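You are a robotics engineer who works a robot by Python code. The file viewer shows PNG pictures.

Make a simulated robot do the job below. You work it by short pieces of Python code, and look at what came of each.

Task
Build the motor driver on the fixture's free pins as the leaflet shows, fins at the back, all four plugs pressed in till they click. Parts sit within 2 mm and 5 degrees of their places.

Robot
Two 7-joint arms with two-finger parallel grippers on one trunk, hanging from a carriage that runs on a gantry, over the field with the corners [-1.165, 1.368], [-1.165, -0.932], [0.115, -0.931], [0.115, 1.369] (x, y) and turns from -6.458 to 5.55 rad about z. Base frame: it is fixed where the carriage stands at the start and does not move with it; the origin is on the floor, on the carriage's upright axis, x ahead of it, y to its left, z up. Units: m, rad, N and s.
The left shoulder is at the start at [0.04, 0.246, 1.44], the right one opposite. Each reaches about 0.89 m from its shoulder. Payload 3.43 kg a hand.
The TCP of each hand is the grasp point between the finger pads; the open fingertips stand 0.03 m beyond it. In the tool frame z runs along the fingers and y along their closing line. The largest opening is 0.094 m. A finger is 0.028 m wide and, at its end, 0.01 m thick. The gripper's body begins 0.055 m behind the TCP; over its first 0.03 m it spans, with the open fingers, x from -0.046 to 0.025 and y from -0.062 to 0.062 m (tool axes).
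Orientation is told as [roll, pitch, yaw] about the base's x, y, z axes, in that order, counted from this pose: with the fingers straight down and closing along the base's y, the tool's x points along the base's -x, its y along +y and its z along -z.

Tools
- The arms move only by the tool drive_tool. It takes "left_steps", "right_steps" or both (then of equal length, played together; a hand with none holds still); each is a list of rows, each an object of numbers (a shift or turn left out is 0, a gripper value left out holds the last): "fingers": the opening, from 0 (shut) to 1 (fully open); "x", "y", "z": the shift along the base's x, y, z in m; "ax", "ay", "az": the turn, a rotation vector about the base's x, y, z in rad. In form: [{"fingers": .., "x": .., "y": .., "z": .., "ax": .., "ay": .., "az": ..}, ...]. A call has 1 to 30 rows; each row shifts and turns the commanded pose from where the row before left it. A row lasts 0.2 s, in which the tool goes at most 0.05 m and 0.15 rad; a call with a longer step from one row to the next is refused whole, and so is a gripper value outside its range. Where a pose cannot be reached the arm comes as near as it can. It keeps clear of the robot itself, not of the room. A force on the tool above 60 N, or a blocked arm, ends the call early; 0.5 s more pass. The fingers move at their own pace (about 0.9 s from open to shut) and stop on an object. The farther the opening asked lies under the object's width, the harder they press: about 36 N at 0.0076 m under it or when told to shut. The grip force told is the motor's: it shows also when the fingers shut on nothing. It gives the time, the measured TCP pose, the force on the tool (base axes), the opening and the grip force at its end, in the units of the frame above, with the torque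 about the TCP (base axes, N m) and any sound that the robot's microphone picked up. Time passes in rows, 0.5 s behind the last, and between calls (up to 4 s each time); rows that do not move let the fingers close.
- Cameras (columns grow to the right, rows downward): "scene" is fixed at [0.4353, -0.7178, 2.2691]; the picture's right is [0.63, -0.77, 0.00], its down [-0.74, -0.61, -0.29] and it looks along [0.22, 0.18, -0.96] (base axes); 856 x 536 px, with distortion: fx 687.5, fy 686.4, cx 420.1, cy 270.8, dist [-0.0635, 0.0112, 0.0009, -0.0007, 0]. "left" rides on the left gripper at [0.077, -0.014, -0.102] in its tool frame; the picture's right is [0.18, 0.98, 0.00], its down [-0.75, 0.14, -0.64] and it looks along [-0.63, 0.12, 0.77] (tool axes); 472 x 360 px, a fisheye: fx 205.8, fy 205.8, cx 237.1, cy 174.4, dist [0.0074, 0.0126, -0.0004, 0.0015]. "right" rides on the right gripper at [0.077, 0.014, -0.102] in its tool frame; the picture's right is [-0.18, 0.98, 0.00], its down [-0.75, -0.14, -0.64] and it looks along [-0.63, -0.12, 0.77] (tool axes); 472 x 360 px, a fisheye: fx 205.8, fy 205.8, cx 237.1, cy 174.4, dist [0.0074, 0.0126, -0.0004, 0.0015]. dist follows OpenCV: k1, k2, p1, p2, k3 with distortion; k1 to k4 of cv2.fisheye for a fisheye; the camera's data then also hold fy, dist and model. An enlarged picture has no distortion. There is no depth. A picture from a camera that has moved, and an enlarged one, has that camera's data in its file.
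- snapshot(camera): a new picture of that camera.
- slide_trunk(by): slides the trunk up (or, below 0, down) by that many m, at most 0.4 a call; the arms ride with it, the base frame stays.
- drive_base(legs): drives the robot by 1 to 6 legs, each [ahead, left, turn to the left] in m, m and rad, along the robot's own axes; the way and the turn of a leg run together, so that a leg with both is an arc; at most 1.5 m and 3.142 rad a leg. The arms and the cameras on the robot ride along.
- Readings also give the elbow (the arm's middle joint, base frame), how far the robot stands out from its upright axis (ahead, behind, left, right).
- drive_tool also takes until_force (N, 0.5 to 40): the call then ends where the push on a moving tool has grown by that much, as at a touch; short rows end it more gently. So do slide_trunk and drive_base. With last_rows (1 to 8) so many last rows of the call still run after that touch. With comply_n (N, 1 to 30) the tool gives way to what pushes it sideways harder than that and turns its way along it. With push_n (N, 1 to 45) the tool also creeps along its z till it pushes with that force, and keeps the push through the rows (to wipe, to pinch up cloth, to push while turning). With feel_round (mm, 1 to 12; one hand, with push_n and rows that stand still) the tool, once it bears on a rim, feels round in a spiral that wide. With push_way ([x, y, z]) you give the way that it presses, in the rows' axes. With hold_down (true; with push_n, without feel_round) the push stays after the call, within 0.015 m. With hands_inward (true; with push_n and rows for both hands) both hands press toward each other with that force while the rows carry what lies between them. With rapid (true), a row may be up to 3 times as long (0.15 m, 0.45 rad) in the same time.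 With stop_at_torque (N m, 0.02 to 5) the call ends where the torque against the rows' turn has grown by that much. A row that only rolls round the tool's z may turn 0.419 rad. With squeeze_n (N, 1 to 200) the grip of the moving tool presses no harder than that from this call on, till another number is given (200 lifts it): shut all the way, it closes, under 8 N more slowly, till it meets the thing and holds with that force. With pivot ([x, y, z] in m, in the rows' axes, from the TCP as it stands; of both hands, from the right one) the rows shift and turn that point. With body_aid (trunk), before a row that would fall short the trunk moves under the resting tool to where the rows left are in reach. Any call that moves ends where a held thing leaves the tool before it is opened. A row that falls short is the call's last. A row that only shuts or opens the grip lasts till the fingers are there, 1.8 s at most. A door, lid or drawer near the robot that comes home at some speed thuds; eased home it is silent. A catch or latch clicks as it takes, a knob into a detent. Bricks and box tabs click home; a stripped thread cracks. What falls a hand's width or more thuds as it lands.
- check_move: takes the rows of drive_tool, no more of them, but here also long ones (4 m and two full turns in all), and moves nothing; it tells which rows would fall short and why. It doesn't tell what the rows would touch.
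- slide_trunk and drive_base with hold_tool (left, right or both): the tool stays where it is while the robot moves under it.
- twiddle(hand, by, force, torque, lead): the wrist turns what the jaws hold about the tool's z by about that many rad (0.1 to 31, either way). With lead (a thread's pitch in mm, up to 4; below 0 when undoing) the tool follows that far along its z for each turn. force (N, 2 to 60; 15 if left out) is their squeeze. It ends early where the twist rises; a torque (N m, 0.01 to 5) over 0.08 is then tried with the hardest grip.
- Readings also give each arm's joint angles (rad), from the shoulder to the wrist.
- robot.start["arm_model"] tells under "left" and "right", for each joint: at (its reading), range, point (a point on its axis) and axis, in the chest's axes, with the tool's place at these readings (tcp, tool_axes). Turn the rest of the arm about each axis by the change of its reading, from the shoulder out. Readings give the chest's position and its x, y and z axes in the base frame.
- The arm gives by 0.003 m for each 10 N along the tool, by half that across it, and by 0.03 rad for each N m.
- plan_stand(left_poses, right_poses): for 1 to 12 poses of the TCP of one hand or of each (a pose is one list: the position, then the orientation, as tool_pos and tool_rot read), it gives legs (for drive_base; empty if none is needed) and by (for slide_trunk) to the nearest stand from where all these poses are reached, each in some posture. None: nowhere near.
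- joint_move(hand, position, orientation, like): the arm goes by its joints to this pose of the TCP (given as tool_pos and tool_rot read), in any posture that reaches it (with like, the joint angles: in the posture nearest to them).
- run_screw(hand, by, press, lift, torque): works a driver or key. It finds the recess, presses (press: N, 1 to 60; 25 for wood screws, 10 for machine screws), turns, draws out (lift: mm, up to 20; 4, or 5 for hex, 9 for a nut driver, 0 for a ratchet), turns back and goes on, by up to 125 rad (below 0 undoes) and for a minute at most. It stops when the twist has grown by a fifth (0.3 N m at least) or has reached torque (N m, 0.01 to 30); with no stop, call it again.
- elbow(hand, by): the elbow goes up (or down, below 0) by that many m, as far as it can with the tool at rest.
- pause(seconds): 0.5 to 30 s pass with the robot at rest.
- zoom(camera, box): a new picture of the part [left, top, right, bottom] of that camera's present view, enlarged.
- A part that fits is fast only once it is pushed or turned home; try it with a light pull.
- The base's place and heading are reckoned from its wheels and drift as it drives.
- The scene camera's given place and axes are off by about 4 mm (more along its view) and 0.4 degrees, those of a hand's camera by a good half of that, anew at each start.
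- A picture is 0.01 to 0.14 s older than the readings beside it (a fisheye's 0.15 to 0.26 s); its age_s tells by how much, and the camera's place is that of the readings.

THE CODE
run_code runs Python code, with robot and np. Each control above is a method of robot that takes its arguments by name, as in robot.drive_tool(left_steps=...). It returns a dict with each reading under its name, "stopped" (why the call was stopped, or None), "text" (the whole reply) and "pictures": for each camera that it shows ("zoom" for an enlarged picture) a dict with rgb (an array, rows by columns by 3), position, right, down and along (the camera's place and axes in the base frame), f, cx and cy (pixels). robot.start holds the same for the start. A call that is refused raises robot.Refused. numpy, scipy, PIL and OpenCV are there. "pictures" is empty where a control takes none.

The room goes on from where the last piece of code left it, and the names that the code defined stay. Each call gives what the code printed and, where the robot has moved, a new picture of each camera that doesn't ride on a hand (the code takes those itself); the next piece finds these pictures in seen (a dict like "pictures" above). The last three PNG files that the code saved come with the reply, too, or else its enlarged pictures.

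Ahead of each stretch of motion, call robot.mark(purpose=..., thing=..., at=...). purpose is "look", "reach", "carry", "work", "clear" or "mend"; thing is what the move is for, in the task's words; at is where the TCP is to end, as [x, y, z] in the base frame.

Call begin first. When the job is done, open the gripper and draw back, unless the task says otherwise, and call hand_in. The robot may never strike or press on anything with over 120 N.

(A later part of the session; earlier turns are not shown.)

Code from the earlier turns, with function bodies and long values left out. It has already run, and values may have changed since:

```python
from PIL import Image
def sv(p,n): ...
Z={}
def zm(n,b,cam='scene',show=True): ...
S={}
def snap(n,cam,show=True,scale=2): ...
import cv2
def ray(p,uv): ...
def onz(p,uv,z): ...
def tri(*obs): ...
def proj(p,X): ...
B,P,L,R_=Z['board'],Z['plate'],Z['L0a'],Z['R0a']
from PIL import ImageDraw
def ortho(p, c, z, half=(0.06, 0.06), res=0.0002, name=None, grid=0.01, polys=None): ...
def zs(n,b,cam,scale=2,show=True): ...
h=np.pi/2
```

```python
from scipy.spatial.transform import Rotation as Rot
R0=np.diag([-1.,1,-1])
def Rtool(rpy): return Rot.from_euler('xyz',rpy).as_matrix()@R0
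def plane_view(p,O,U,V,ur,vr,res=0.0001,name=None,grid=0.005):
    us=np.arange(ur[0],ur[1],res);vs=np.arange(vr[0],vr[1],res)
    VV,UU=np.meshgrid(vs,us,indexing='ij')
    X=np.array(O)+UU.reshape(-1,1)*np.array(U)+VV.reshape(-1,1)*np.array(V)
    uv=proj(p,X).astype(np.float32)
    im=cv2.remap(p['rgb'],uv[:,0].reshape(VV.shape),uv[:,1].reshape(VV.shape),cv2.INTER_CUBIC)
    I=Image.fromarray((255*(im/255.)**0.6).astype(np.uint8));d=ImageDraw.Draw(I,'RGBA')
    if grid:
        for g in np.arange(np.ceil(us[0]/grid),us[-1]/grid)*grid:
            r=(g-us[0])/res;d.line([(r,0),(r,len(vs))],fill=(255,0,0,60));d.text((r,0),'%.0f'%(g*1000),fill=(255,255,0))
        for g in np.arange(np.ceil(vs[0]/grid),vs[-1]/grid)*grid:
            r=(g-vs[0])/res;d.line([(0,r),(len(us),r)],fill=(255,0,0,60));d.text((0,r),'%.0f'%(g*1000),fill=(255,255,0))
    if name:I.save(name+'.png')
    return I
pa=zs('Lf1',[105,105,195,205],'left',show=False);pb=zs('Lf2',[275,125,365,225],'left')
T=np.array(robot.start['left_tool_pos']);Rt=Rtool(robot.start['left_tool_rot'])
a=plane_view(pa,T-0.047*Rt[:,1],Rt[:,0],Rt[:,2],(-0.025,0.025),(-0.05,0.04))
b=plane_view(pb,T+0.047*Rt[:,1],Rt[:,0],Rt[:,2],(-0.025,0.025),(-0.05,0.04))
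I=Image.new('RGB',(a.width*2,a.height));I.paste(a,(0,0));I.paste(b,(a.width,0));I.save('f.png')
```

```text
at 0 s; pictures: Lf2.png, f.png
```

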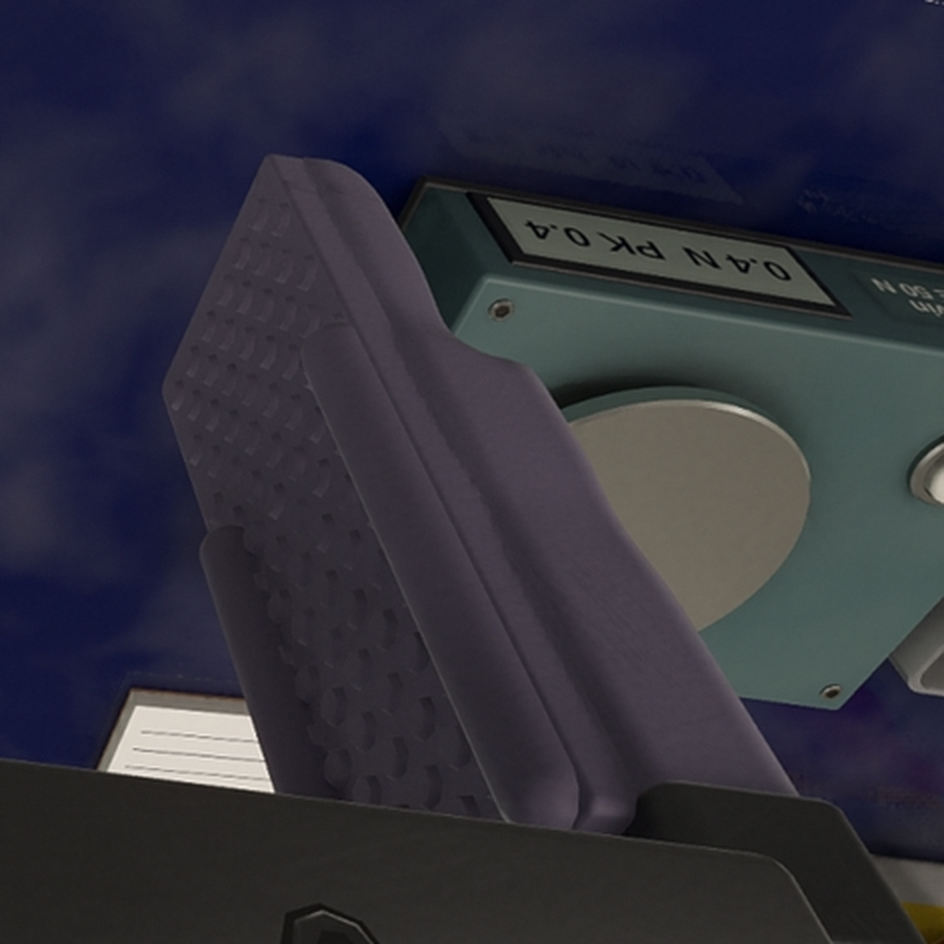

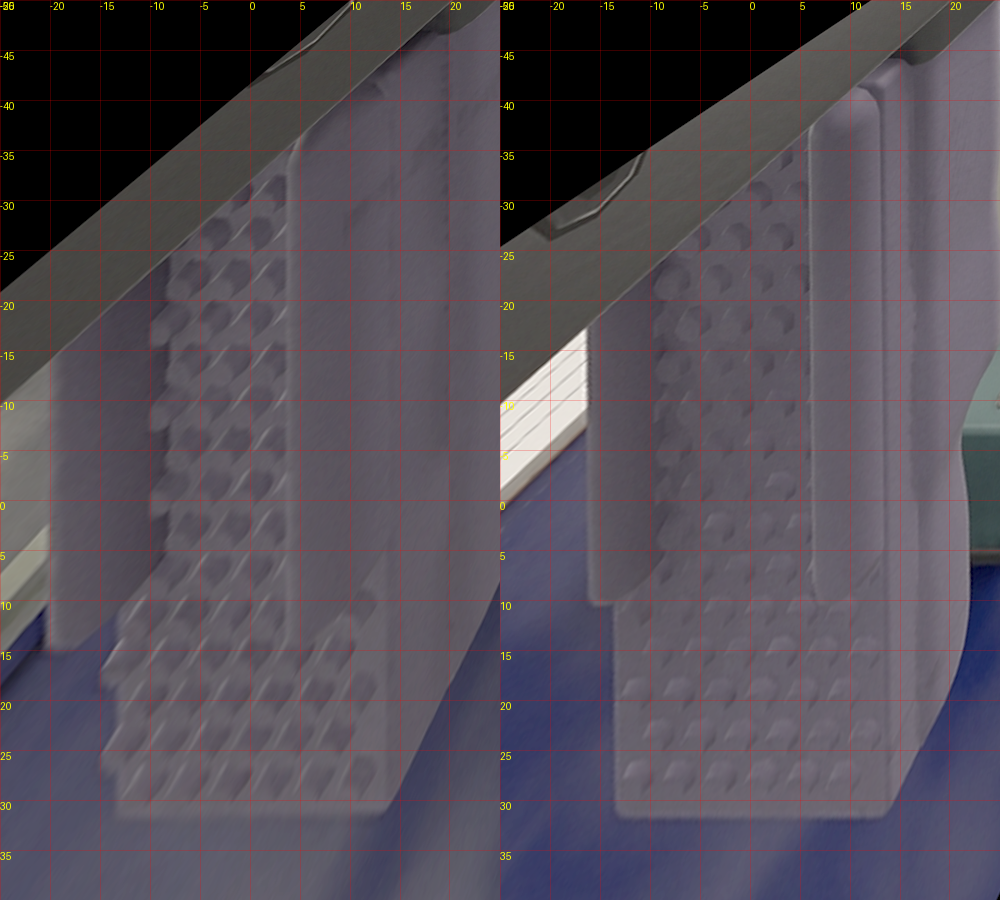

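```python
from scipy.ndimage import map_coordinates, gaussian_filter1d
from scipy.optimize import least_squares
def samp(p,X):
    uv=proj(p,X.reshape(-1,3)); im=p['rgb'].astype(float)
    out=np.stack([map_coordinates(im[...,c],[uv[:,1],uv[:,0]],order=1,cval=np.nan) for c in range(3)],-1)
    return out.reshape(X.shape[:-1]+(3,))
def peak(vals,ts,sign=0,sig=2):
    g=gaussian_filter1d(vals,sig,axis=1,order=1,mode='nearest')
    m=np.linalg.norm(g,axis=2) if sign==0 else np.clip(sign*g.sum(2),0,None)
    m=np.nan_to_num(m)
    i=np.clip(m.argmax(1),1,len(ts)-2);k=np.arange(len(i))
    a,b,c=m[k,i-1],m[k,i],m[k,i+1]
    d=np.clip(0.5*(a-c)/(a-2*b+c-1e-9),-1,1)
    return ts[i]+d*(ts[1]-ts[0]),b
def circ(p,c,r,sign=0,w=0.0012,it=3,arc=None,fixr=False):
    c=np.array(c,float)
    an=np.linspace(0,2*np.pi,72,endpoint=False) if arc is None else np.radians(np.linspace(arc[0],arc[1],60))
    D=np.c_[np.cos(an),np.sin(an),0*an]
    for k in range(it):
        ts=np.linspace(r-w,r+w,41)
        X=c+D[:,None,:]*ts[None,:,None]
        t,s=peak(samp(p,X),ts,sign)
        Q=(c+D*t[:,None])[:,:2]
        f=lambda v:(np.linalg.norm(Q-v[:2],axis=1)-(r if fixr else v[2]))*1000
        o=least_squares(f,[c[0],c[1],r],loss='cauchy',f_scale=0.1,x_scale=0.001)
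        c[:2]=o.x[:2]
        if not fixr:r=o.x[2]
        w=max(w*0.6,0.0006)
    return c,r,np.median(np.abs(o.fun))
OBS=[]  # (landmark, picture name, uv)
def addc(lm,n,c,r,**k):
    c,r,e=circ(Z[n],c,r,**k); uv=proj(Z[n],c)[0]
    OBS[:]=[o for o in OBS if not(o[0]==lm and o[1]==n)]
    OBS.append((lm,n,uv)); print(lm,n,c,'r %.2f e %.3f'%(r*1000,e)); return c
for lm,uv in dict(pBL=(402,103),pFL=(230,291),pBR=(591,253),pFR=(419,444)).items(): addc(lm,'plate',onz(P,uv,0.871),0.0032,sign=1)
for lm,uv in dict(bBL=(322,146),bFL=(206,257),bBR=(636,300),bFR=(482,480)).items(): addc(lm,'board',onz(B,uv,0.869),0.0024,sign=1)
for lm,xy,s in [('fBL',(0.8922,-0.3452),1),('fBR',(0.8923,-0.4265),1),('fFL',(0.8094,-0.3455),-1),('fFR',(0.8096,-0.4267),-1)]: addc(lm,'pins',[*xy,0.875],0.006,sign=1,arc=(-30,110),fixr=True,w=0.0006)
for lm,xy,r in [('sB',(0.8992,-0.457),0.0057),('sF',(0.7915,-0.4573),0.0057),('hB',(0.891,-0.3863),0.0032),('hF',(0.8072,-0.3865),0.0032)]: addc(lm,'pins',onz(Z['pins'],proj(Z['pins'],[*xy,0.875])[0],0.867),r,sign=1)
ref0=robot.snapshot(camera='scene')['pictures']['scene']
zm('press',[490,205,650,345])
ortho(Z['pins'],(0.8096,-0.4267),0.875,(0.015,0.015),res=0.00005,name='o3',grid=0.005);
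ortho(Z['plate'],(0.617,-0.288),0.871,(0.015,0.015),res=0.00005,name='o2',grid=0.005);
```

```text
pBL plate [ 0.6994 -0.2013  0.871 ] r 3.26 e 0.041
pFL plate [ 0.6164 -0.2016  0.871 ] r 3.26 e 0.040
pBR plate [ 0.6996 -0.2826  0.871 ] r 3.25 e 0.036
pFR plate [ 0.6167 -0.2829  0.871 ] r 3.24 e 0.044
bBL board [ 0.6709 -0.3255  0.869 ] r 2.40 e 0.037
bFL board [ 0.6246 -0.3217  0.869 ] r 2.44 e 0.036
bBR board [ 0.6933 -0.426   0.869 ] r 2.43 e 0.030
bFR board [ 0.625  -0.4262  0.869 ] r 2.43 e 0.046
fBL pins [ 0.8924 -0.345   0.875 ] r 6.00 e 0.082
fBR pins [ 0.8927 -0.4261  0.875 ] r 6.00 e 0.045
fFL pins [ 0.8097 -0.3452  0.875 ] r 6.00 e 0.044
fFR pins [ 0.8099 -0.4264  0.875 ] r 6.00 e 0.040
sB pins [ 0.9018 -0.4555  0.867 ] r 5.52 e 0.062
sF pins [ 0.7937 -0.4557  0.867 ] r 5.71 e 0.030
hB pins [ 0.8938 -0.3842  0.867 ] r 3.27 e 0.048
hF pins [ 0.8096 -0.3845  0.867 ] r 3.22 e 0.028
at 0 s; pictures: press.png, o3.png, o2.png
```

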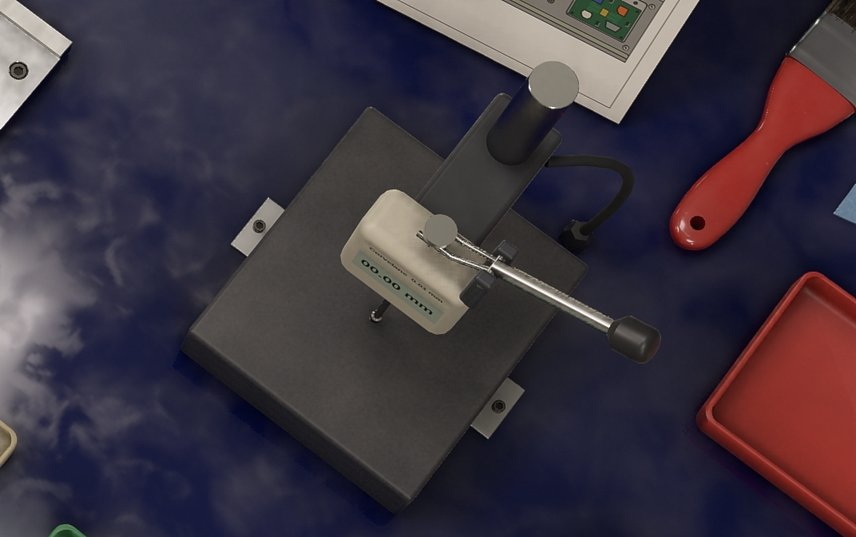

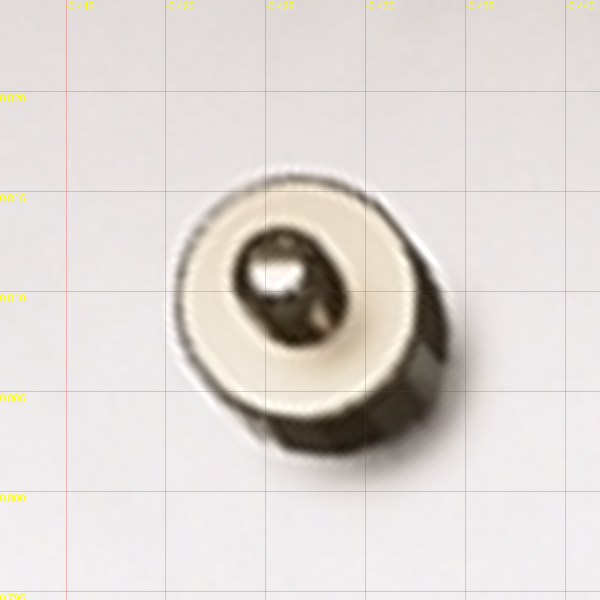

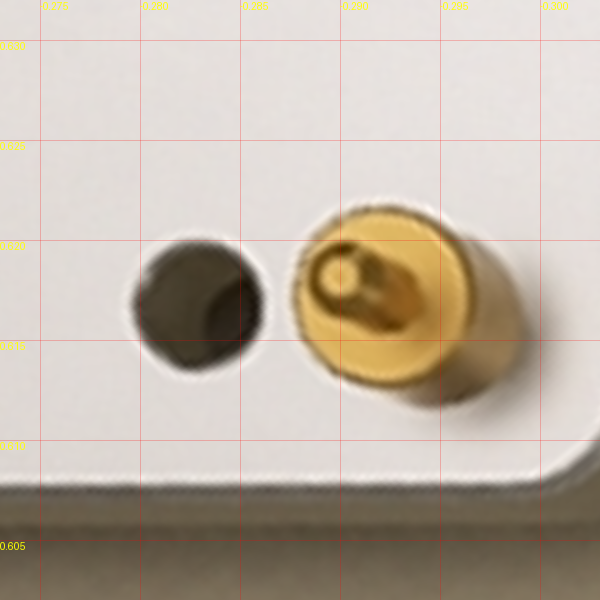

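```python
AM=robot.start['arm_model']
def fk(hand,q):
    m=AM[hand];R=np.eye(3);t=np.zeros(3);pts=[]
    for i in range(7):
        a=np.array(m['axis'][i]);pt=np.array(m['point'][i]);pts.append(R@pt+t)
        Ri=Rot.from_rotvec(a/np.linalg.norm(a)*(q[i]-m['at'][i])).as_matrix()
        t=R@(pt-Ri@pt)+t;R=R@Ri
    return R@np.array(m['tcp'])+t,R@np.array(m['tool_axes']).T,pts
def Rz(a): return Rot.from_euler('z',a).as_matrix()
def ik(hand,pos,yaw,chest,hd,q0):
    rg=np.array(AM[hand]['range']);mid=rg.mean(1);hw=(rg[:,1]-rg[:,0])/2
    pt=Rz(-hd)@(np.array(pos)-chest);Rt=Rz(yaw-hd)@R0
    def f(q):
        p,R,_=fk(hand,q)
        return np.r_[(p-pt)*1000,Rot.from_matrix(R@Rt.T).as_rotvec()*300,((q-mid)/hw)**3*1.0,(q-q0)*0.3]
    o=least_squares(f,np.clip(q0,rg[:,0]+1e-3,rg[:,1]-1e-3),bounds=(rg[:,0],rg[:,1]))
    return o.x,np.linalg.norm(o.fun[:6]),Rz(hd)@fk(hand,o.x)[2][3]+chest
for zc in [1.32,1.24]:
  for hd in [1.047]:
    chest=np.array([0.105,-0.27,zc]);q=np.array(AM['right']['at']);print(zc,hd)
    for pos,yw in [((0.701,-0.243,0.905),90),((0.895,-0.387,0.92),90),((0.66,-0.374,0.91),90),((0.69,-0.49,0.91),90),((0.82,-0.41,0.93),90),((0.655,-0.605,0.90),133),((0.82,-0.36,0.93),200),((0.82,-0.36,0.93),270),((0.82,-0.36,0.93),180),((0.655,-0.605,0.90),43),((0.655,-0.605,0.90),0),((0.655,-0.605,0.90),-47)]:
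        q,e,el=ik('right',pos,np.radians(yw),chest,hd,q);print(pos,yw,q.round(2),round(e,2),el.round(2))
```

```text
1.32 1.047
(0.701, -0.243, 0.905) 90 [-0.74  1.86  0.01  1.92 -0.8  -0.03  1.5 ] 0.01 [ 0.66 -0.44  1.37]
(0.895, -0.387, 0.92) 90 [-0.75  1.83 -0.17  1.22 -0.71  0.46  1.  ] 0.01 [ 0.66 -0.46  1.36]
(0.66, -0.374, 0.91) 90 [-0.06  1.99 -0.99  2.14 -0.47 -0.08  1.34] 0.0 [ 0.63 -0.5   1.43]
(0.69, -0.49, 0.91) 90 [ 0.05  2.06 -1.39  1.98 -0.21  0.08  1.12] 0.0 [ 0.61 -0.52  1.45]
(0.82, -0.41, 0.93) 90 [ 0.05  1.87 -0.92  1.59 -0.7   0.28  1.05] 0.0 [ 0.63 -0.51  1.4 ]
(0.655, -0.605, 0.9) 133 [-0.18  2.01 -1.66  1.88  0.26  0.13  0.29] 0.0 [ 0.62 -0.5   1.43]
(0.82, -0.36, 0.93) 200 [-0.27  1.88 -0.59  1.6  -0.69  0.27 -0.76] 0.0 [ 0.65 -0.48  1.4 ]
(0.82, -0.36, 0.93) 270 [-0.3   1.9  -0.58  1.61 -0.67  0.28 -1.97] 0.0 [ 0.65 -0.48  1.4 ]
(0.82, -0.36, 0.93) 180 [-0.08  1.8  -0.66  1.58 -0.82  0.22 -0.49] 0.0 [ 0.64 -0.5   1.38]
(0.655, -0.605, 0.9) 43 [ 0.    2.02 -1.75  1.88  0.16  0.14  1.81] 0.0 [ 0.61 -0.52  1.44]
(0.655, -0.605, 0.9) 0 [ 0.19  2.04 -1.84  1.88  0.05  0.15  2.51] 0.0 [ 0.6  -0.54  1.44]
(0.655, -0.605, 0.9) -47 [ 1.11  2.27 -2.11  1.86 -0.64  0.06  2.97] 0.0 [ 0.49 -0.66  1.39]
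1.24 1.047
(0.701, -0.243, 0.905) 90 [-0.27  1.93 -0.28  2.04 -0.92  0.08  1.54] 0.0 [ 0.64 -0.47  1.34]
(0.895, -0.387, 0.92) 90 [-0.32  1.93 -0.5   1.33 -0.81  0.51  0.98] 0.0 [ 0.65 -0.47  1.33]
(0.66, -0.374, 0.91) 90 [ 0.36  2.13 -1.13  2.26 -0.72  0.02  1.33] 0.0 [ 0.58 -0.55  1.39]
(0.69, -0.49, 0.91) 90 [ 0.5   2.25 -1.49  2.09 -0.57  0.16  1.01] 0.0 [ 0.54 -0.58  1.41]
(0.82, -0.41, 0.93) 90 [ 0.22  2.02 -0.96  1.69 -0.82  0.36  1.04] 0.0 [ 0.61 -0.52  1.36]
(0.655, -0.605, 0.9) 133 [-0.1   2.24 -1.73  2.01  0.23  0.24  0.25] 0.0 [ 0.59 -0.49  1.43]
(0.82, -0.36, 0.93) 200 [-0.11  2.08 -0.71  1.71 -0.69  0.39 -0.71] 0.0 [ 0.62 -0.48  1.38]
(0.82, -0.36, 0.93) 270 [-0.09  2.07 -0.71  1.71 -0.71  0.39 -1.94] 0.0 [ 0.62 -0.48  1.38]
(0.82, -0.36, 0.93) 180 [ 0.05  1.98 -0.73  1.69 -0.86  0.34 -0.45] 0.0 [ 0.62 -0.5   1.36]
(0.655, -0.605, 0.9) 43 [ 0.19  2.28 -1.79  2.01 -0.03  0.25  1.72] 0.0 [ 0.56 -0.54  1.43]
(0.655, -0.605, 0.9) 0 [ 0.28  2.29 -1.81  2.01 -0.11  0.25  2.44] 0.0 [ 0.54 -0.55  1.43]
(0.655, -0.605, 0.9) -47 [ 0.94  2.41 -1.87  1.98 -0.73  0.16  3.  ] 0.01 [ 0.46 -0.65  1.37]
at 0 s; pictures: none, as the robot has not moved
```

```python
robot.mark(purpose='reach',thing='plate with fins',at=[0.703,-0.243,0.905])
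r=robot.drive_base(legs=[[-0.048,-0.2987,1.047]]);print(r['text'])
if not r['stopped']:
    r=robot.slide_trunk(by=-0.14);print(r['text'])
last=r
p=snap('R1','right');print({k:v for k,v in p.items() if k!='rgb'})
```

```text
time_s: 3.2
left_tool_pos: [0.4042, 0.171, 1.1198]
left_tool_rot: [0.0, 0.0, 1.05]
left_ft_force: [0.9, 0.2, -0.5]
left_wrist_torque: [-0.01, -0.01, 0.0]
left_gripper_width: 0.0941
left_grasp_force: 0.1
left_joint angles: [0.602, -0.272, -0.527, 1.346, 0.225, -2.002, 0.375]
left_elbow: [0.1019, 0.0085, 1.1871]
right_tool_pos: [0.7317, -0.1993, 1.1557]
right_tool_rot: [0.0, -0.001, 1.051]
right_ft_force: [0.0, -0.6, 0.2]
right_wrist_torque: [0.0, -0.03, 0.0]
right_gripper_width: 0.0939
right_grasp_force: 0.1
right_joint angles: [-0.469, 1.831, 0.211, 1.89, -1.241, 0.136, 2.002]
right_elbow: [0.6557, -0.4598, 1.5104]
trunk travel left (down, up): [-0.593, 0.188]
robot x, y, heading: [0.1016, -0.2676, 1.052]
stands out: [0.583, 0.094, 0.317, 0.646]
chest position: [0.1028, -0.2707, 1.4397]
chest axes: [[0.4973, 0.8676, -0.0001], [-0.8676, 0.4973, 0.0002], [0.0002, 0.0, 1.0]]
time_s: 5.4
left_tool_pos: [0.4049, 0.1722, 0.9806]
left_tool_rot: [0.0, -0.001, 1.05]
left_ft_force: [0.9, 0.2, -0.5]
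left_wrist_torque: [0.01, 0.03, 0.05]
left_gripper_width: 0.0941
left_grasp_force: 0.0
left_joint angles: [0.602, -0.272, -0.524, 1.346, 0.22, -2.002, 0.379]
left_elbow: [0.1042, 0.0131, 1.0517]
right_tool_pos: [0.7324, -0.1976, 1.0169]
right_tool_rot: [0.0, -0.001, 1.051]
right_ft_force: [0.1, -0.8, -0.1]
right_wrist_torque: [-0.01, 0.02, 0.0]
right_gripper_width: 0.0939
right_grasp_force: 0.1
right_joint angles: [-0.466, 1.831, 0.208, 1.89, -1.241, 0.136, 2.0]
right_elbow: [0.6557, -0.4609, 1.372]
trunk travel left (down, up): [-0.453, 0.328]
robot x, y, heading: [0.1018, -0.2678, 1.052]
stands out: [0.583, 0.094, 0.317, 0.647]
chest position: [0.1052, -0.2696, 1.2992]
chest axes: [[0.497, 0.8678, 0.0001], [-0.8678, 0.497, -0.0001], [-0.0001, -0.0001, 1.0]]
{'position': array([ 0.6811, -0.2579,  1.1198]), 'right': array([-0.7615,  0.6481, -0.0004]), 'down': array([0.4965, 0.5838, 0.6424]), 'along': array([ 0.4166,  0.489 , -0.7664]), 'f': 205.8, 'cx': 237.1, 'cy': 174.4, 'fy': 205.8, 'dist': array([ 0.0074,  0.0126, -0.0004,  0.0015]), 'model': 'fisheye', 'age_s': 0.195}
at 5 s; pictures: scene, R1.png
```

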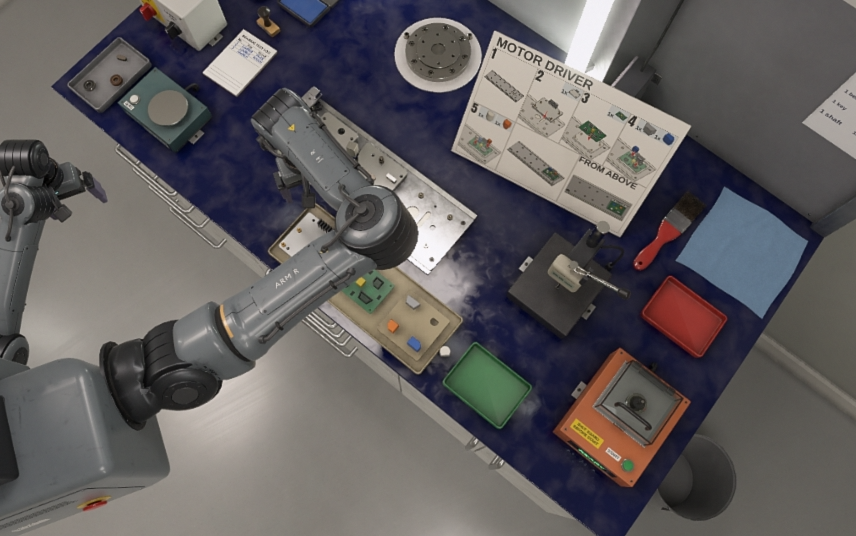

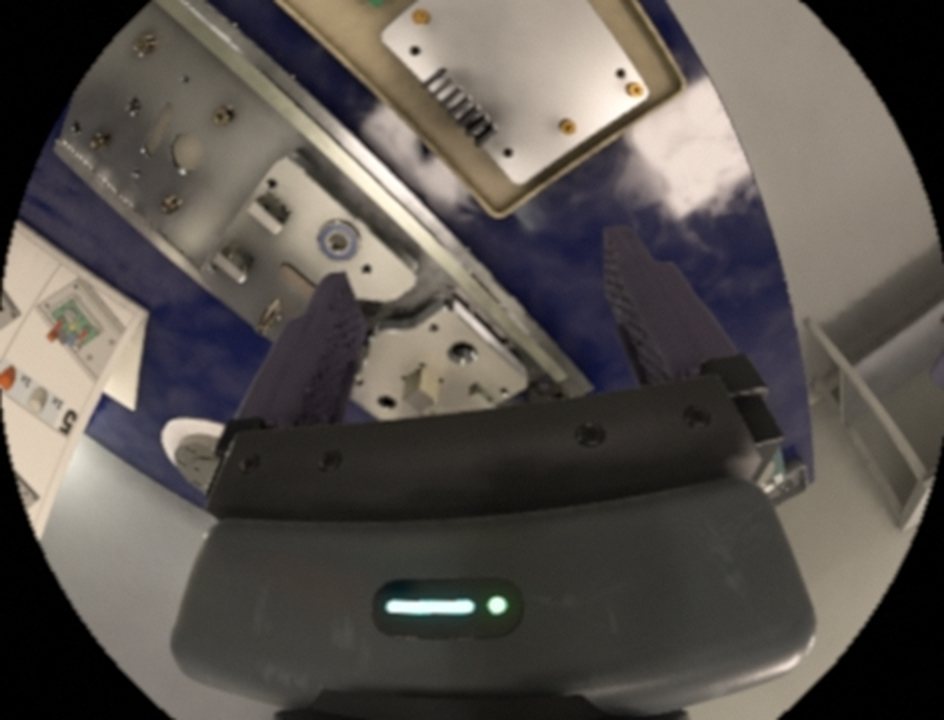

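```python
def zat(n,X,size,cur,cam='right'):
    u,v=proj(cur,X)[0];H,W=cur['rgb'].shape[:2]
    b=[max(0,u-size/2),max(0,v-size/2),min(W,u+size/2),min(H,v+size/2)]
    return zm(n,[int(round(x)) for x in b],cam,show=False)
def sheet(ims,name,cols=3):
    ims=[Image.fromarray(i) if isinstance(i,np.ndarray) else i for i in ims]
    w=max(i.width for i in ims);h=max(i.height for i in ims)
    I=Image.new('RGB',(w*min(cols,len(ims)),h*((len(ims)+cols-1)//cols)))
    for k,i in enumerate(ims): I.paste(i,((k%cols)*w,(k//cols)*h))
    I.save(name+'.png')
POSE={'R1':(np.array(last['right_tool_pos']),np.array(last['right_tool_rot']))}
T=POSE['R1'][0];Rt=Rtool(POSE['R1'][1]);cur=S['R1']
def camtool(p,T,Rt):
    q=dict(p);q['position']=np.array([0.077,0.014,-0.102])
    for k in['right','down','along']: q[k]=Rt.T@p[k]
    return q
print(Rt.T@(cur['position']-T),Rt.T@cur['right'],Rt.T@cur['down'],Rt.T@cur['along'])
ims=[]
for s in(-1,1):
    p=zat('R1f%d'%s,T+Rt@[0,s*0.047,0.012],60,cur)
    ims.append(plane_view(camtool(p,T,Rt),[0,s*0.047,0],[1,0,0],[0,0,1],(-0.025,0.025),(-0.02,0.04)))
sheet(ims+[Z['R1f-1']['rgb'],Z['R1f1']['rgb']],'f',2)
LM={}
for lm,n,uv in OBS:
    LM[lm]=onz(Z[n],uv,{'p':0.871,'b':0.869,'f':0.875,'s':0.867,'h':0.867}[lm[0]])
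ims=[]
for lm in ['pBL','pFL','pBR','fBL','fBR','fFL','fFR','hF','hB']:
    p=zat('R1'+lm,LM[lm],30,cur);ims.append(ortho(p,LM[lm],LM[lm][2],(0.016,0.016),res=0.0001))
sheet(ims,'o1')
p=zat('R1fins',[0.701,-0.243,0.885],70,cur);Image.fromarray(p['rgb']).resize((944,944),Image.LANCZOS).save('o2.png')
```

```text
[ 0.0777  0.0146 -0.103 ] [-0.1843  0.9828  0.0006] [-0.7539 -0.1409 -0.6416] [-0.6306 -0.1187  0.767 ]
at 5 s; pictures: f.png, o1.png, o2.png
```

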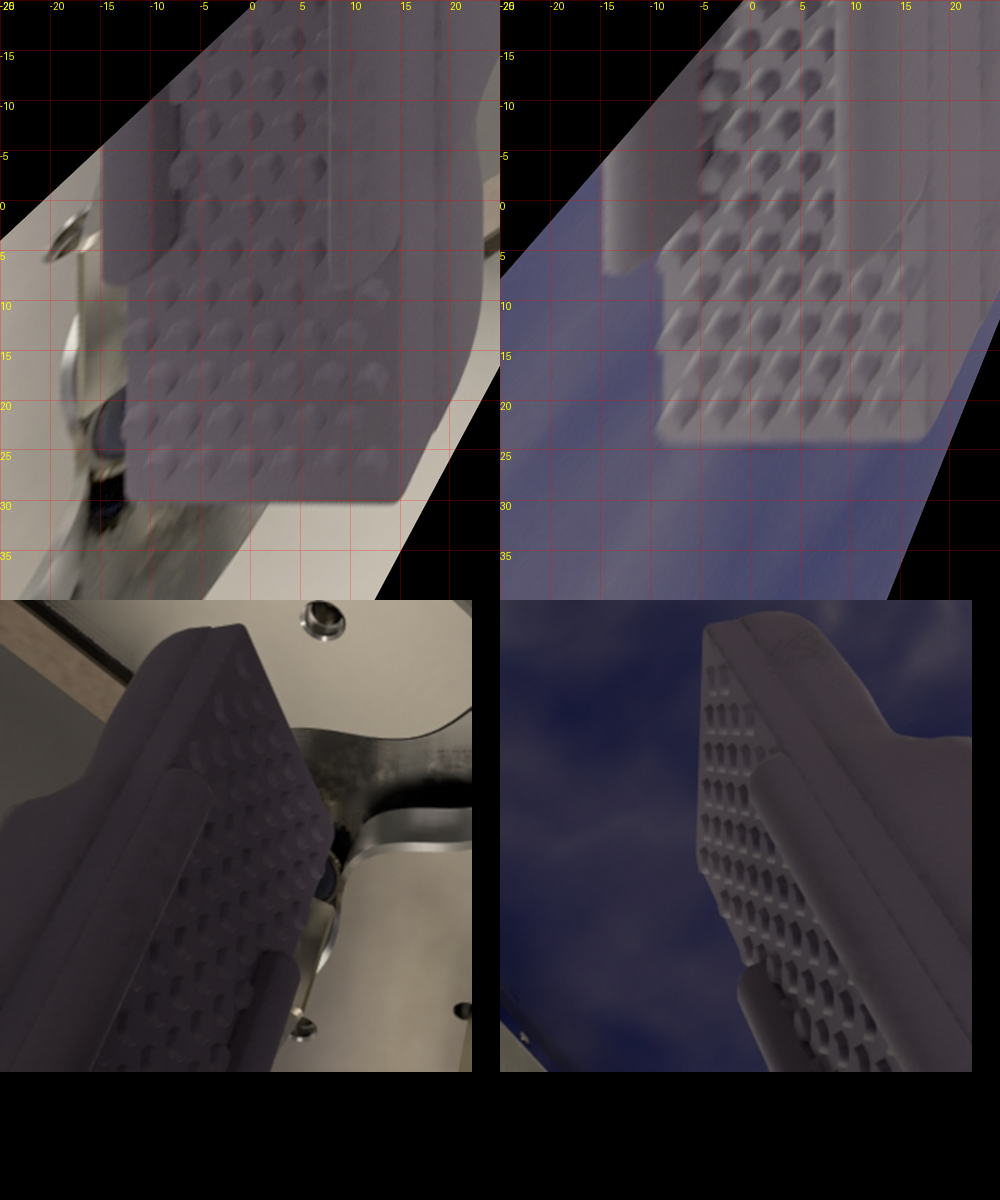

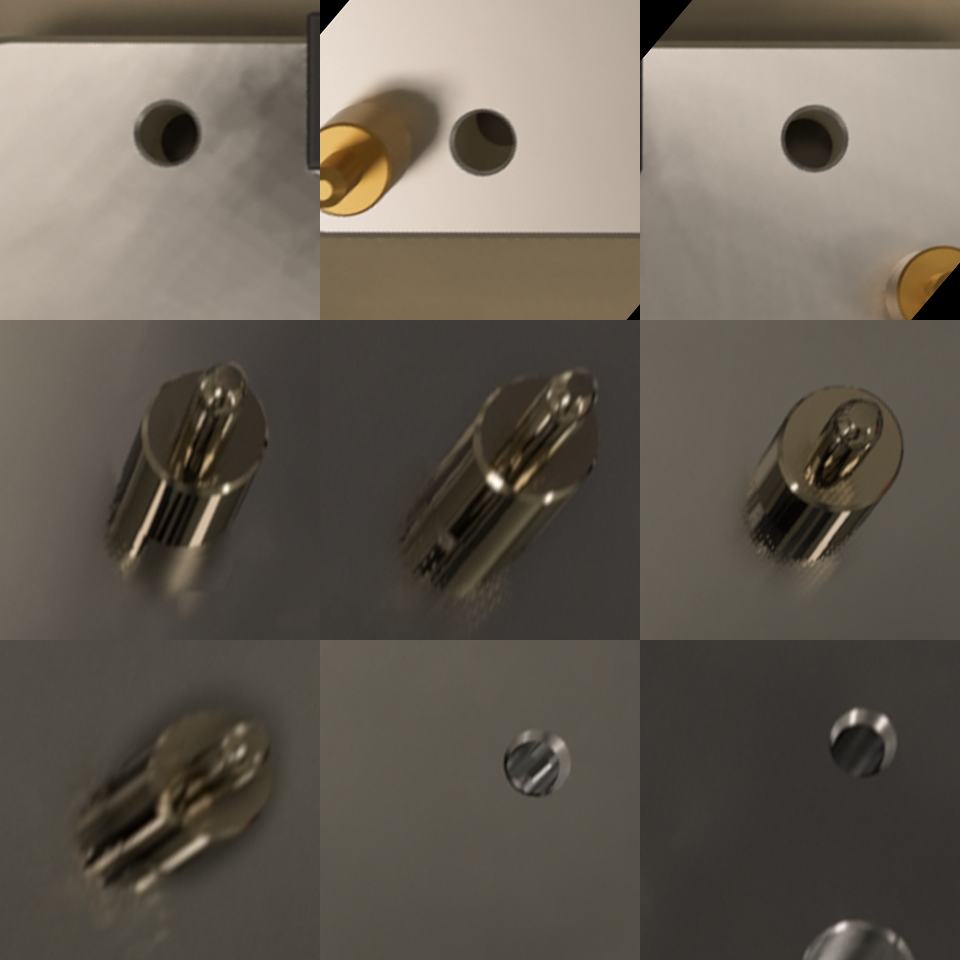

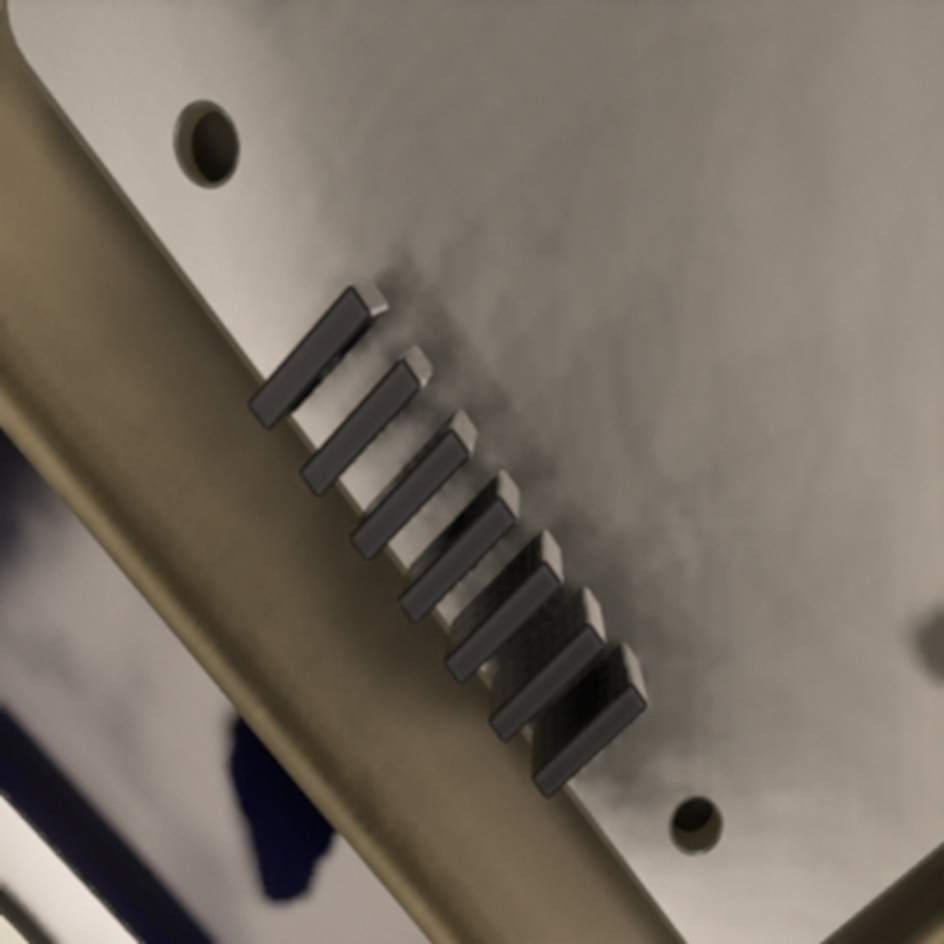

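```python
STOP={}  # stop name -> (T,R) from readings
PST={}   # picture name -> stop
CN=np.array([0.077,0.014,-0.102])
MN=np.array([[-0.1843,0.9828,0.0],[-0.7535,-0.1410,-0.6421],[-0.6311,-0.1187,0.7666]]).T
u_,_,v_=np.linalg.svd(MN);MN=u_@v_
def regstop(n,r):
    p=S[n];T=np.array(r['right_tool_pos']);R=Rtool(r['right_tool_rot'])
    R2=np.c_[p['right'],p['down'],p['along']]@MN.T
    Rm=Rot.from_matrix([R,R2]).mean().as_matrix()
    T2=p['position']-Rm@CN
    STOP[n]=((T+T2)/2,Rm); print(n,'T',T,'T from cam',T2,'rot diff',Rot.from_matrix(R@R2.T).as_rotvec())
regstop('R1',last)
def stopof(n):
    c=[s for s in STOP if n.startswith(s) and not n[len(s):len(s)+1].isdigit()]
    return max(c,key=len) if c else 'scene'
for lm,(u,v),r,sg,arc in [('pBL',(167,133),0.0033,1,None),('pFL',(163,142),0.0033,1,None),('pBR',(174,138),0.0033,1,None),('hF',(217,123),0.0033,0,None),('hB',(222,102),0.0033,0,None),('fBL',(204,112),0.0062,0,None),('fBR',(216,117),0.0062,0,None),('fFL',(200,128),0.0062,0,None)]:
    addc(lm,'R1'+lm,LM[lm]+[(160-v)*1e-4,(160-u)*1e-4,0],r,sign=sg,w=0.0005)
GRP={lm:{'p':'plate','b':'board','f':'shoulder','s':'fix','h':'fix'}[lm[0]] for lm in LM}
# finger corner rays (camera frame)
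FC=[]
for s,x,z,sx in[(-1,-12.5,30.2,-1),(-1,15.1,30.2,1),(1,-8.8,24.3,-1),(1,17.6,24.0,1)]:
    d=(Rt.T@np.c_[cur['right'],cur['down'],cur['along']]).T@(np.array([x/1000,s*0.047,z/1000])-CN);FC.append((s,sx,d/np.linalg.norm(d)))
EST={'scene':np.zeros(6),'mount':np.zeros(6),'fing':np.array([0.0137,0.0004])}
RV=lambda v:Rot.from_rotvec(v).as_matrix()
SC=Z['plate'];SCM=np.c_[SC['right'],SC['down'],SC['along']];u_,_,v_=np.linalg.svd(SCM);SCM=u_@v_
def toolpose(s,E=None):
    E=E or EST;d=E.get(s,np.zeros(6));return STOP[s][0]+d[:3],RV(d[3:])@STOP[s][1]
def campose(s,E=None):
    E=E or EST
    if s=='scene': return SC['position']+E['scene'][:3],RV(E['scene'][3:])@SCM
    T,R=toolpose(s,E);return T+R@(CN+E['mount'][:3]),R@RV(E['mount'][3:])@MN
def C(n,src=None):
    p=dict((src or (Z if n in Z else S))[n]);o,M=campose(stopof(n));p['position']=o;p['right'],p['down'],p['along']=M.T;return p
def camdir(n,uv):
    p=Z[n];d=np.array([(uv[0]-p['cx'])/p['f'],(uv[1]-p['cy'])/p['f'],1]);return d/np.linalg.norm(d)
EXTRA=[]
def BA(verbose=True):
    keys=['scene','mount','fing']+list(STOP)
    for k in keys: EST.setdefault(k,np.zeros(6))
    lms=sorted({o[0] for o in OBS});gs=sorted({GRP.get(l,l) for l in lms})
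    x0=np.r_[np.concatenate([EST[k] for k in keys]),np.concatenate([LM[l][:2] for l in lms]),[np.mean([LM[l][2] for l in lms if GRP.get(l,l)==g]) for g in gs]]
    ob=[(l,stopof(n),camdir(n,uv)) for l,n,uv in OBS]
    def un(x):
        E={};i=0
        for k in keys: E[k]=x[i:i+len(EST[k])];i+=len(EST[k])
        zz=dict(zip(gs,x[i+2*len(lms):]))
        return E,{l:np.r_[x[i+2*j:i+2*j+2],zz[GRP.get(l,l)]] for j,l in enumerate(lms)},zz
    def f(x):
        E,Lm,zz=un(x);cp={s:campose(s,E) for s in ['scene']+list(STOP)};res=[]
        for l,s,d in ob:
            o,M=cp[s];v=Lm[l]-o;nv=np.linalg.norm(v);res.append((v/nv-M@d)/(0.00008 if s=='scene' else 0.0005))
        res.append(E['scene']/[.006,.006,.006,.007,.007,.008]);res.append(E['mount']/[.002,.002,.003,.004,.004,.004])
        res.append((E['fing']-[0.0138,0.0004])/[0.0003,0.0007])
        for s,sx,d in FC:
            v=np.array([sx*E['fing'][0],s*(0.047+E['fing'][1]),0.030])-CN-E['mount'][:3]
            res.append((v/np.linalg.norm(v)-RV(E['mount'][3:])@MN@d)/0.001)
        for s in STOP: res.append(E[s]/[.0006,.0006,.0006,.001,.001,.001])
        res.append((np.array(list(zz.values()))-x0[-len(gs):])/0.02)
        for g in EXTRA: res.append(np.atleast_1d(g(E,Lm,zz)))
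        return np.concatenate(res)
    o=least_squares(f,x0,x_scale=0.001,loss='soft_l1',f_scale=2)
    E,Lm,zz=un(o.x);EST.update(E);LM.update(Lm)
    e=np.linalg.norm(o.fun[:3*len(ob)].reshape(-1,3),axis=1)
    if verbose:
        for k in keys: print(k,(EST[k]*1000).round(2))
        print({g:round(float(z),4) for g,z in zz.items()})
        print('rms',np.sqrt((e**2).mean()).round(2),'worst',[(OBS[i][0],OBS[i][1],e[i].round(1)) for i in np.argsort(-e)[:4]])
BA()
for l in LM: print(l,LM[l])
```

```text
R1 T [ 0.7324 -0.1976  1.0169] T from cam [ 0.7315 -0.198   1.0179] rot diff [ 0.0007 -0.0001 -0.    ]
pBL R1pBL [ 0.7021 -0.202   0.871 ] r 3.35 e 0.020
pFL R1pFL [ 0.6182 -0.2019  0.871 ] r 3.35 e 0.009
pBR R1pBR [ 0.7019 -0.2841  0.871 ] r 3.37 e 0.007
hF R1hF [ 0.8133 -0.3903  0.867 ] r 3.33 e 0.044
hB R1hB [ 0.8996 -0.3905  0.867 ] r 3.38 e 0.045
fBL R1fBL [ 0.8971 -0.3494  0.875 ] r 6.25 e 0.093
fBR R1fBR [ 0.8966 -0.4318  0.875 ] r 6.20 e 0.132
fFL R1fFL [ 0.8129 -0.3492  0.875 ] r 6.36 e 0.041
scene [ 0.07  0.25  0.34  0.22 -2.02 -3.09]
mount [-1.24 -0.88  0.05  1.18  0.85 -2.81]
fing [13.75  0.7 ]
R1 [-0.   -0.   -0.01 -0.09  0.08  0.05]
{'board': 0.869, 'fix': 0.8728, 'plate': 0.873, 'shoulder': 0.879}
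rms 0.53 worst [('hB', 'R1hB', np.float64(1.3)), ('hF', 'R1hF', np.float64(1.0)), ('fBR', 'R1fBR', np.float64(0.9)), ('fFL', 'R1fFL', np.float64(0.9))]
pBL [ 0.7037 -0.202   0.873 ]
pFL [ 0.6207 -0.2021  0.873 ]
pBR [ 0.7037 -0.2832  0.873 ]
pFR [ 0.6208 -0.2833  0.873 ]
bBL [ 0.6752 -0.3254  0.869 ]
bFL [ 0.6289 -0.3215  0.869 ]
bBR [ 0.6973 -0.4261  0.869 ]
bFR [ 0.629  -0.4261  0.869 ]
fBL [ 0.8956 -0.3466  0.879 ]
fBR [ 0.8955 -0.4276  0.879 ]
fFL [ 0.8129 -0.3466  0.879 ]
fFR [ 0.813  -0.4276  0.879 ]
sB [ 0.904  -0.4572  0.8728]
sF [ 0.7962 -0.4572  0.8728]
hB [ 0.8964 -0.3861  0.8728]
hF [ 0.8123 -0.3862  0.8728]
at 5 s; pictures: none, as the robot has not moved
```

```python
def rows_to(P0,R0_,pts,R1,n,f0=None,f1=None,rad=0.03,rspan=(0,1),fspan=(0,0.7)):
    pts=[np.array(P0,float)]+[np.array(q,float) for q in pts];c=[pts[0]]
    for i in range(1,len(pts)-1):
        a,b,d=pts[i-1],pts[i],pts[i+1];la=np.linalg.norm(b-a);lb=np.linalg.norm(d-b)
        s=b+(a-b)/la*min(rad,la/2);e=b+(d-b)/lb*min(rad,lb/2)
        for t in np.linspace(0,1,12): c.append((1-t)**2*s+2*t*(1-t)*b+t*t*e)
    c=np.array(c+[pts[-1]]);L=np.r_[0,np.cumsum(np.linalg.norm(np.diff(c,axis=0),axis=1)+1e-12)]
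    w=np.minimum(1,np.minimum(np.arange(1,n+1),np.arange(n,0,-1))/max(1,min(3,n/2)));u=np.r_[0,np.cumsum(w)]/w.sum()
    Pp=np.stack([np.interp(u*L[-1],L,c[:,k]) for k in range(3)],1)
    rv=Rot.from_matrix(R1@R0_.T).as_rotvec();ur=np.clip((u-rspan[0])/(rspan[1]-rspan[0]),0,1)
    rows=[]
    for i in range(n):
        d=Pp[i+1]-Pp[i];a=rv*(ur[i+1]-ur[i])
        row=dict(zip(['x','y','z','ax','ay','az'],[float(v) for v in np.r_[d,a]]))
        if f1 is not None and u[i+1]>fspan[0]: row['fingers']=float(f1/0.094)
        rows.append(row)
    return rows
def brief(r):
    print('\n'.join(l for l in r['text'].split('\n') if not l.startswith(('left_','chest','stands','robot x','trunk'))))
def drive(rows,**k):
    global last
    last=robot.drive_tool(right_steps=rows,**k);brief(last);return last
def look(n,show=True):
    global cur
    cur=snap(n,'right',show=show);regstop(n,last);cur=C(n);return cur
YAW=lambda deg:Rz(np.radians(deg))@R0
T,R=toolpose('R1')
robot.mark(purpose='reach',thing='plate, by its fins',at=[0.7054,-0.2426,0.907])
drive(rows_to(T,R,[[0.7054,-0.2426,0.965],[0.7054,-0.2426,0.94]],YAW(90),7,f1=0.030))
look('R2')
ims=[]
for lm in ['pBL','pFL','pBR','pFR','fBL','fFL','hF','hB','fBR']:
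    print(lm,proj(cur,LM[lm]))
    try: p=zat('R2'+lm,LM[lm],34,cur);ims.append(ortho(C('R2'+lm),LM[lm],LM[lm][2],(0.016,0.016),res=0.0001))
    except Exception as e: print(e)
sheet(ims,'o1')
```

```text
time_s: 7.2
right_tool_pos: [0.7062, -0.243, 0.9394]
right_tool_rot: [0.001, 0.005, 1.571]
right_ft_force: [0.6, -0.3, 0.4]
right_wrist_torque: [-0.01, -0.02, 0.0]
right_gripper_width: 0.0301
right_grasp_force: 0.1
right_joint angles: [-0.3, 1.756, -0.176, 1.97, -1.063, -0.016, 1.457]
right_elbow: [0.6481, -0.4821, 1.3469]
right joints allow a turn about the tool's z of: [1.571, -4.887]
R2 T [ 0.7062 -0.243   0.9394] T from cam [ 0.7047 -0.2433  0.9394] rot diff [-0.0021 -0.0019 -0.0012]
pBL [[247.3567 156.4088]]
pFL [[327.4057 145.3707]]
pBR [[231.5456  75.7905]]
pFR [[329.8024  64.8855]]
fBL [[37.7022 79.9728]]
fFL [[90.3675 45.4326]]
hF [[82.0227  4.43  ]]
hB [[27.9108 45.7983]]
fBR [[11.233  11.3582]]
at 7 s; pictures: scene, R2.png, o1.png
```

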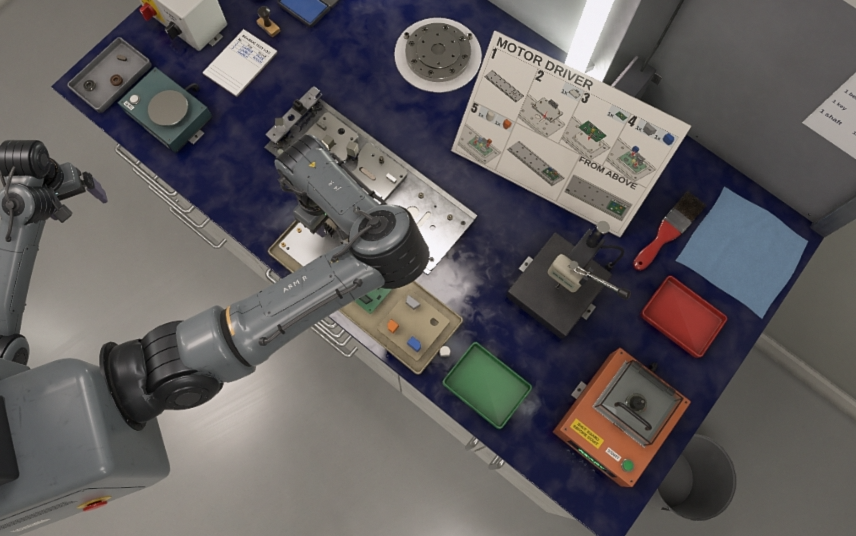

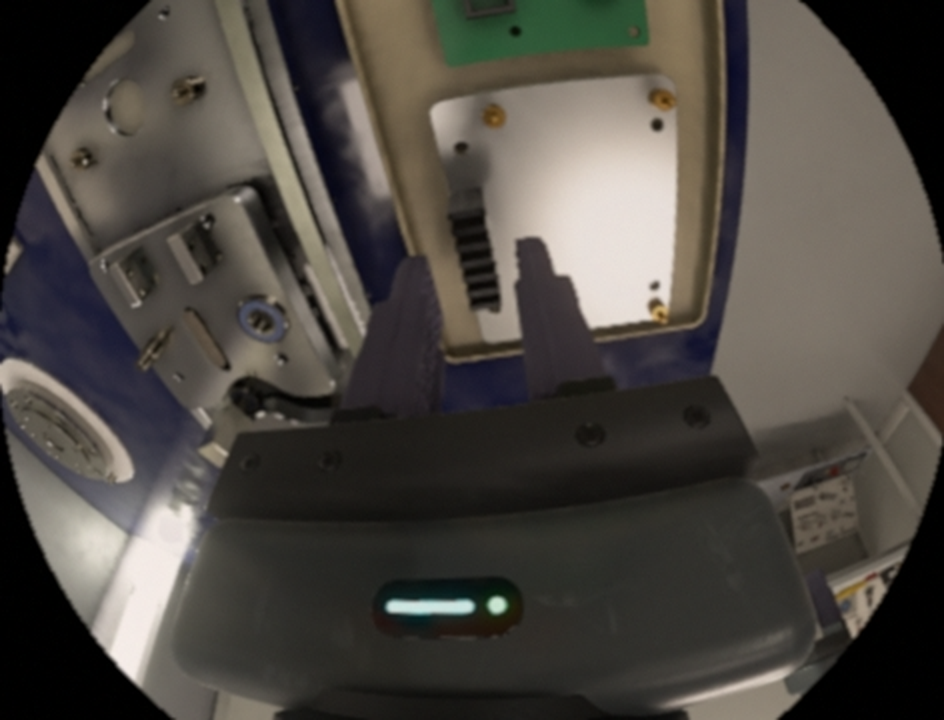

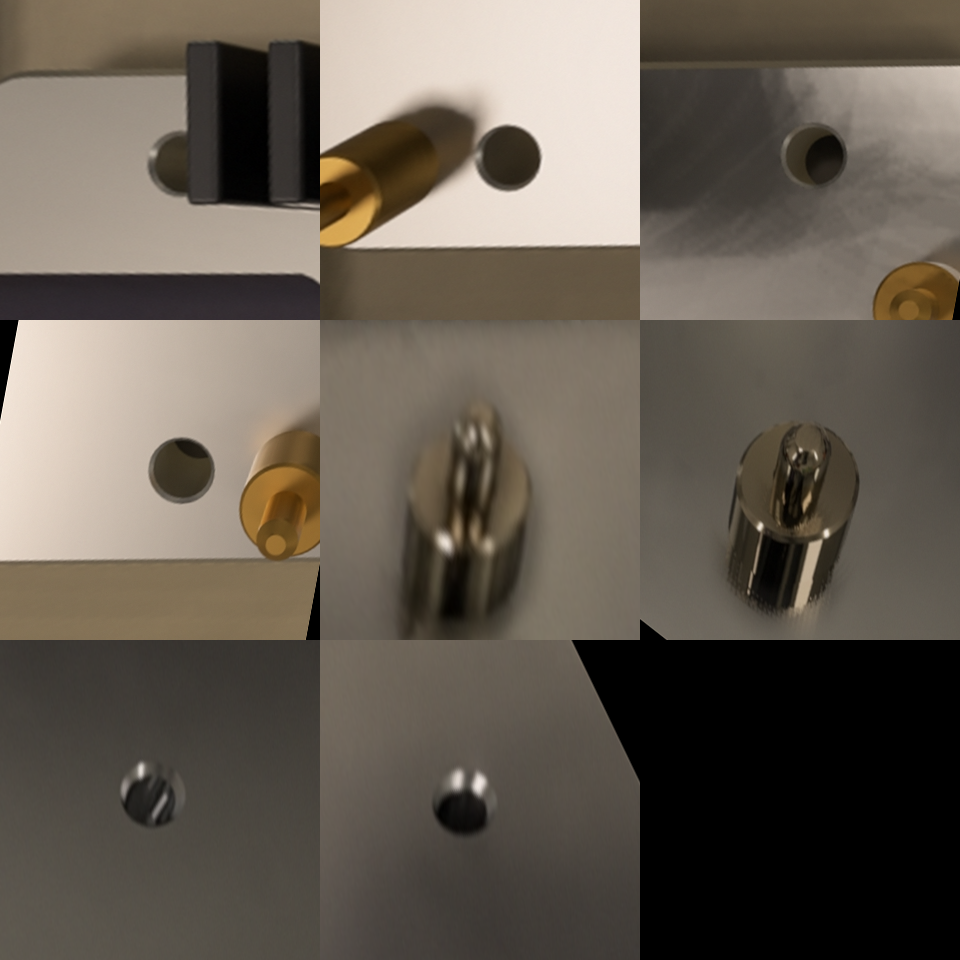

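```python
def addc(lm,n,c,r,quiet=False,**k):
    p=C(n);c,r,e=circ(p,c,r,**k); uv=proj(p,c)[0]
    OBS[:]=[o for o in OBS if not(o[0]==lm and o[1]==n)]
    OBS.append((lm,n,uv)); LM.setdefault(lm,c)
    if not quiet: print(lm,n,c,'r %.2f e %.3f'%(r*1000,e))
    return c
print(circ(C('R2pFL'),LM['pFL']+[0.0002,-0.0027,0],0.0033,sign=1))
r=robot.snapshot(camera='right');print(r['text'],r['pictures']['right']['position'],S['R2']['position'])
for lm,(u,v),r_,sg in [('pFL',(187,158),0.0033,1),('pBR',(174,155),0.0033,0),('pFR',(181,150),0.0033,1),('hF',(152,154),0.0033,0),('hB',(144,161),0.0033,0),('fFL',(156,161),0.0062,0)]:
    zat('R2'+lm,LM[lm],34,cur)
    addc(lm,'R2'+lm,LM[lm]+[(160-v)*1e-4,(160-u)*1e-4,0],r_,sign=sg,w=0.0005)
for lm,uv in [('bBL',(257.5,15.5)),('bFL',(316.5,15.5))]:
    X=onz(cur,uv,0.870);zat('R2'+lm,X,30,cur);addc(lm,'R2'+lm,X,0.0024,sign=0,w=0.001)
import inspect
BA()
T,R=toolpose('R2');print(T,Rot.from_matrix(R@R0.T).as_euler('xyz'))
for l in LM: print(l,LM[l])
p=zat('R2fins',[0.7054,-0.2426,0.90],90,cur)
ortho(C('R2fins'),[0.7054,-0.2426],LM['pFL'][2]+0.025,(0.03,0.04),res=0.0001,name='o1',grid=0.005)
sheet([Z['R2bBL']['rgb'],Z['R2bFL']['rgb'],p['rgb']],'o2')
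```

```text
(array([ 0.621 , -0.2048,  0.873 ]), np.float64(0.003276667692879073), np.float64(0.015784873536686367))
taken [ 0.691  -0.3199  1.0417] [ 0.691  -0.3199  1.0417]
pFL R2pFL [ 0.621  -0.2048  0.873 ] r 3.28 e 0.015
pBR R2pBR [ 0.7041 -0.2847  0.873 ] r 2.89 e 0.023
pFR R2pFR [ 0.6218 -0.2854  0.873 ] r 3.31 e 0.009
hF R2hF [ 0.8129 -0.3854  0.8728] r 3.24 e 0.044
hB R2hB [ 0.8961 -0.3845  0.8728] r 3.19 e 0.063
fFL R2fFL [ 0.8127 -0.3463  0.879 ] r 6.15 e 0.065
bBL R2bBL [ 0.6749 -0.3284  0.87  ] r 2.43 e 0.036
bFL R2bFL [ 0.6285 -0.3248  0.87  ] r 2.05 e 0.068
scene [ 0.32 -3.72  3.67  0.63 -2.75  1.4 ]
mount [-1.54 -0.98  0.24  0.68  1.91 -2.77]
fing [13.72  0.6 ]
R1 [-0.04 -0.28 -0.59  0.02  0.2   4.52]
R2 [ 0.04  0.32  0.55 -0.11 -0.1  -5.21]
{'board': 0.872, 'fix': 0.871, 'plate': 0.8713, 'shoulder': 0.8771}
rms 0.76 worst [('hF', 'pins', np.float64(1.6)), ('fFL', 'pins', np.float64(1.4)), ('bBL', 'board', np.float64(1.4)), ('bFL', 'board', np.float64(1.1))]
[ 0.7055 -0.2428  0.9399] [0.0019 0.0041 1.5664]
pBL [ 0.7037 -0.2021  0.8713]
pFL [ 0.6204 -0.2026  0.8713]
pBR [ 0.7041 -0.2838  0.8713]
pFR [ 0.6208 -0.2841  0.8713]
bBL [ 0.6747 -0.3276  0.872 ]
bFL [ 0.6286 -0.3239  0.872 ]
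bBR [ 0.6974 -0.4282  0.872 ]
bFR [ 0.629  -0.4285  0.872 ]
fBL [ 0.8971 -0.3464  0.8771]
fBR [ 0.8974 -0.4278  0.8771]
fFL [ 0.814  -0.3468  0.8771]
fFR [ 0.8145 -0.4282  0.8771]
sB [ 0.906  -0.4575  0.871 ]
sF [ 0.7978 -0.4579  0.871 ]
hB [ 0.898  -0.3861  0.871 ]
hF [ 0.8137 -0.3865  0.871 ]
at 7 s; pictures: o1.png, o2.png
```

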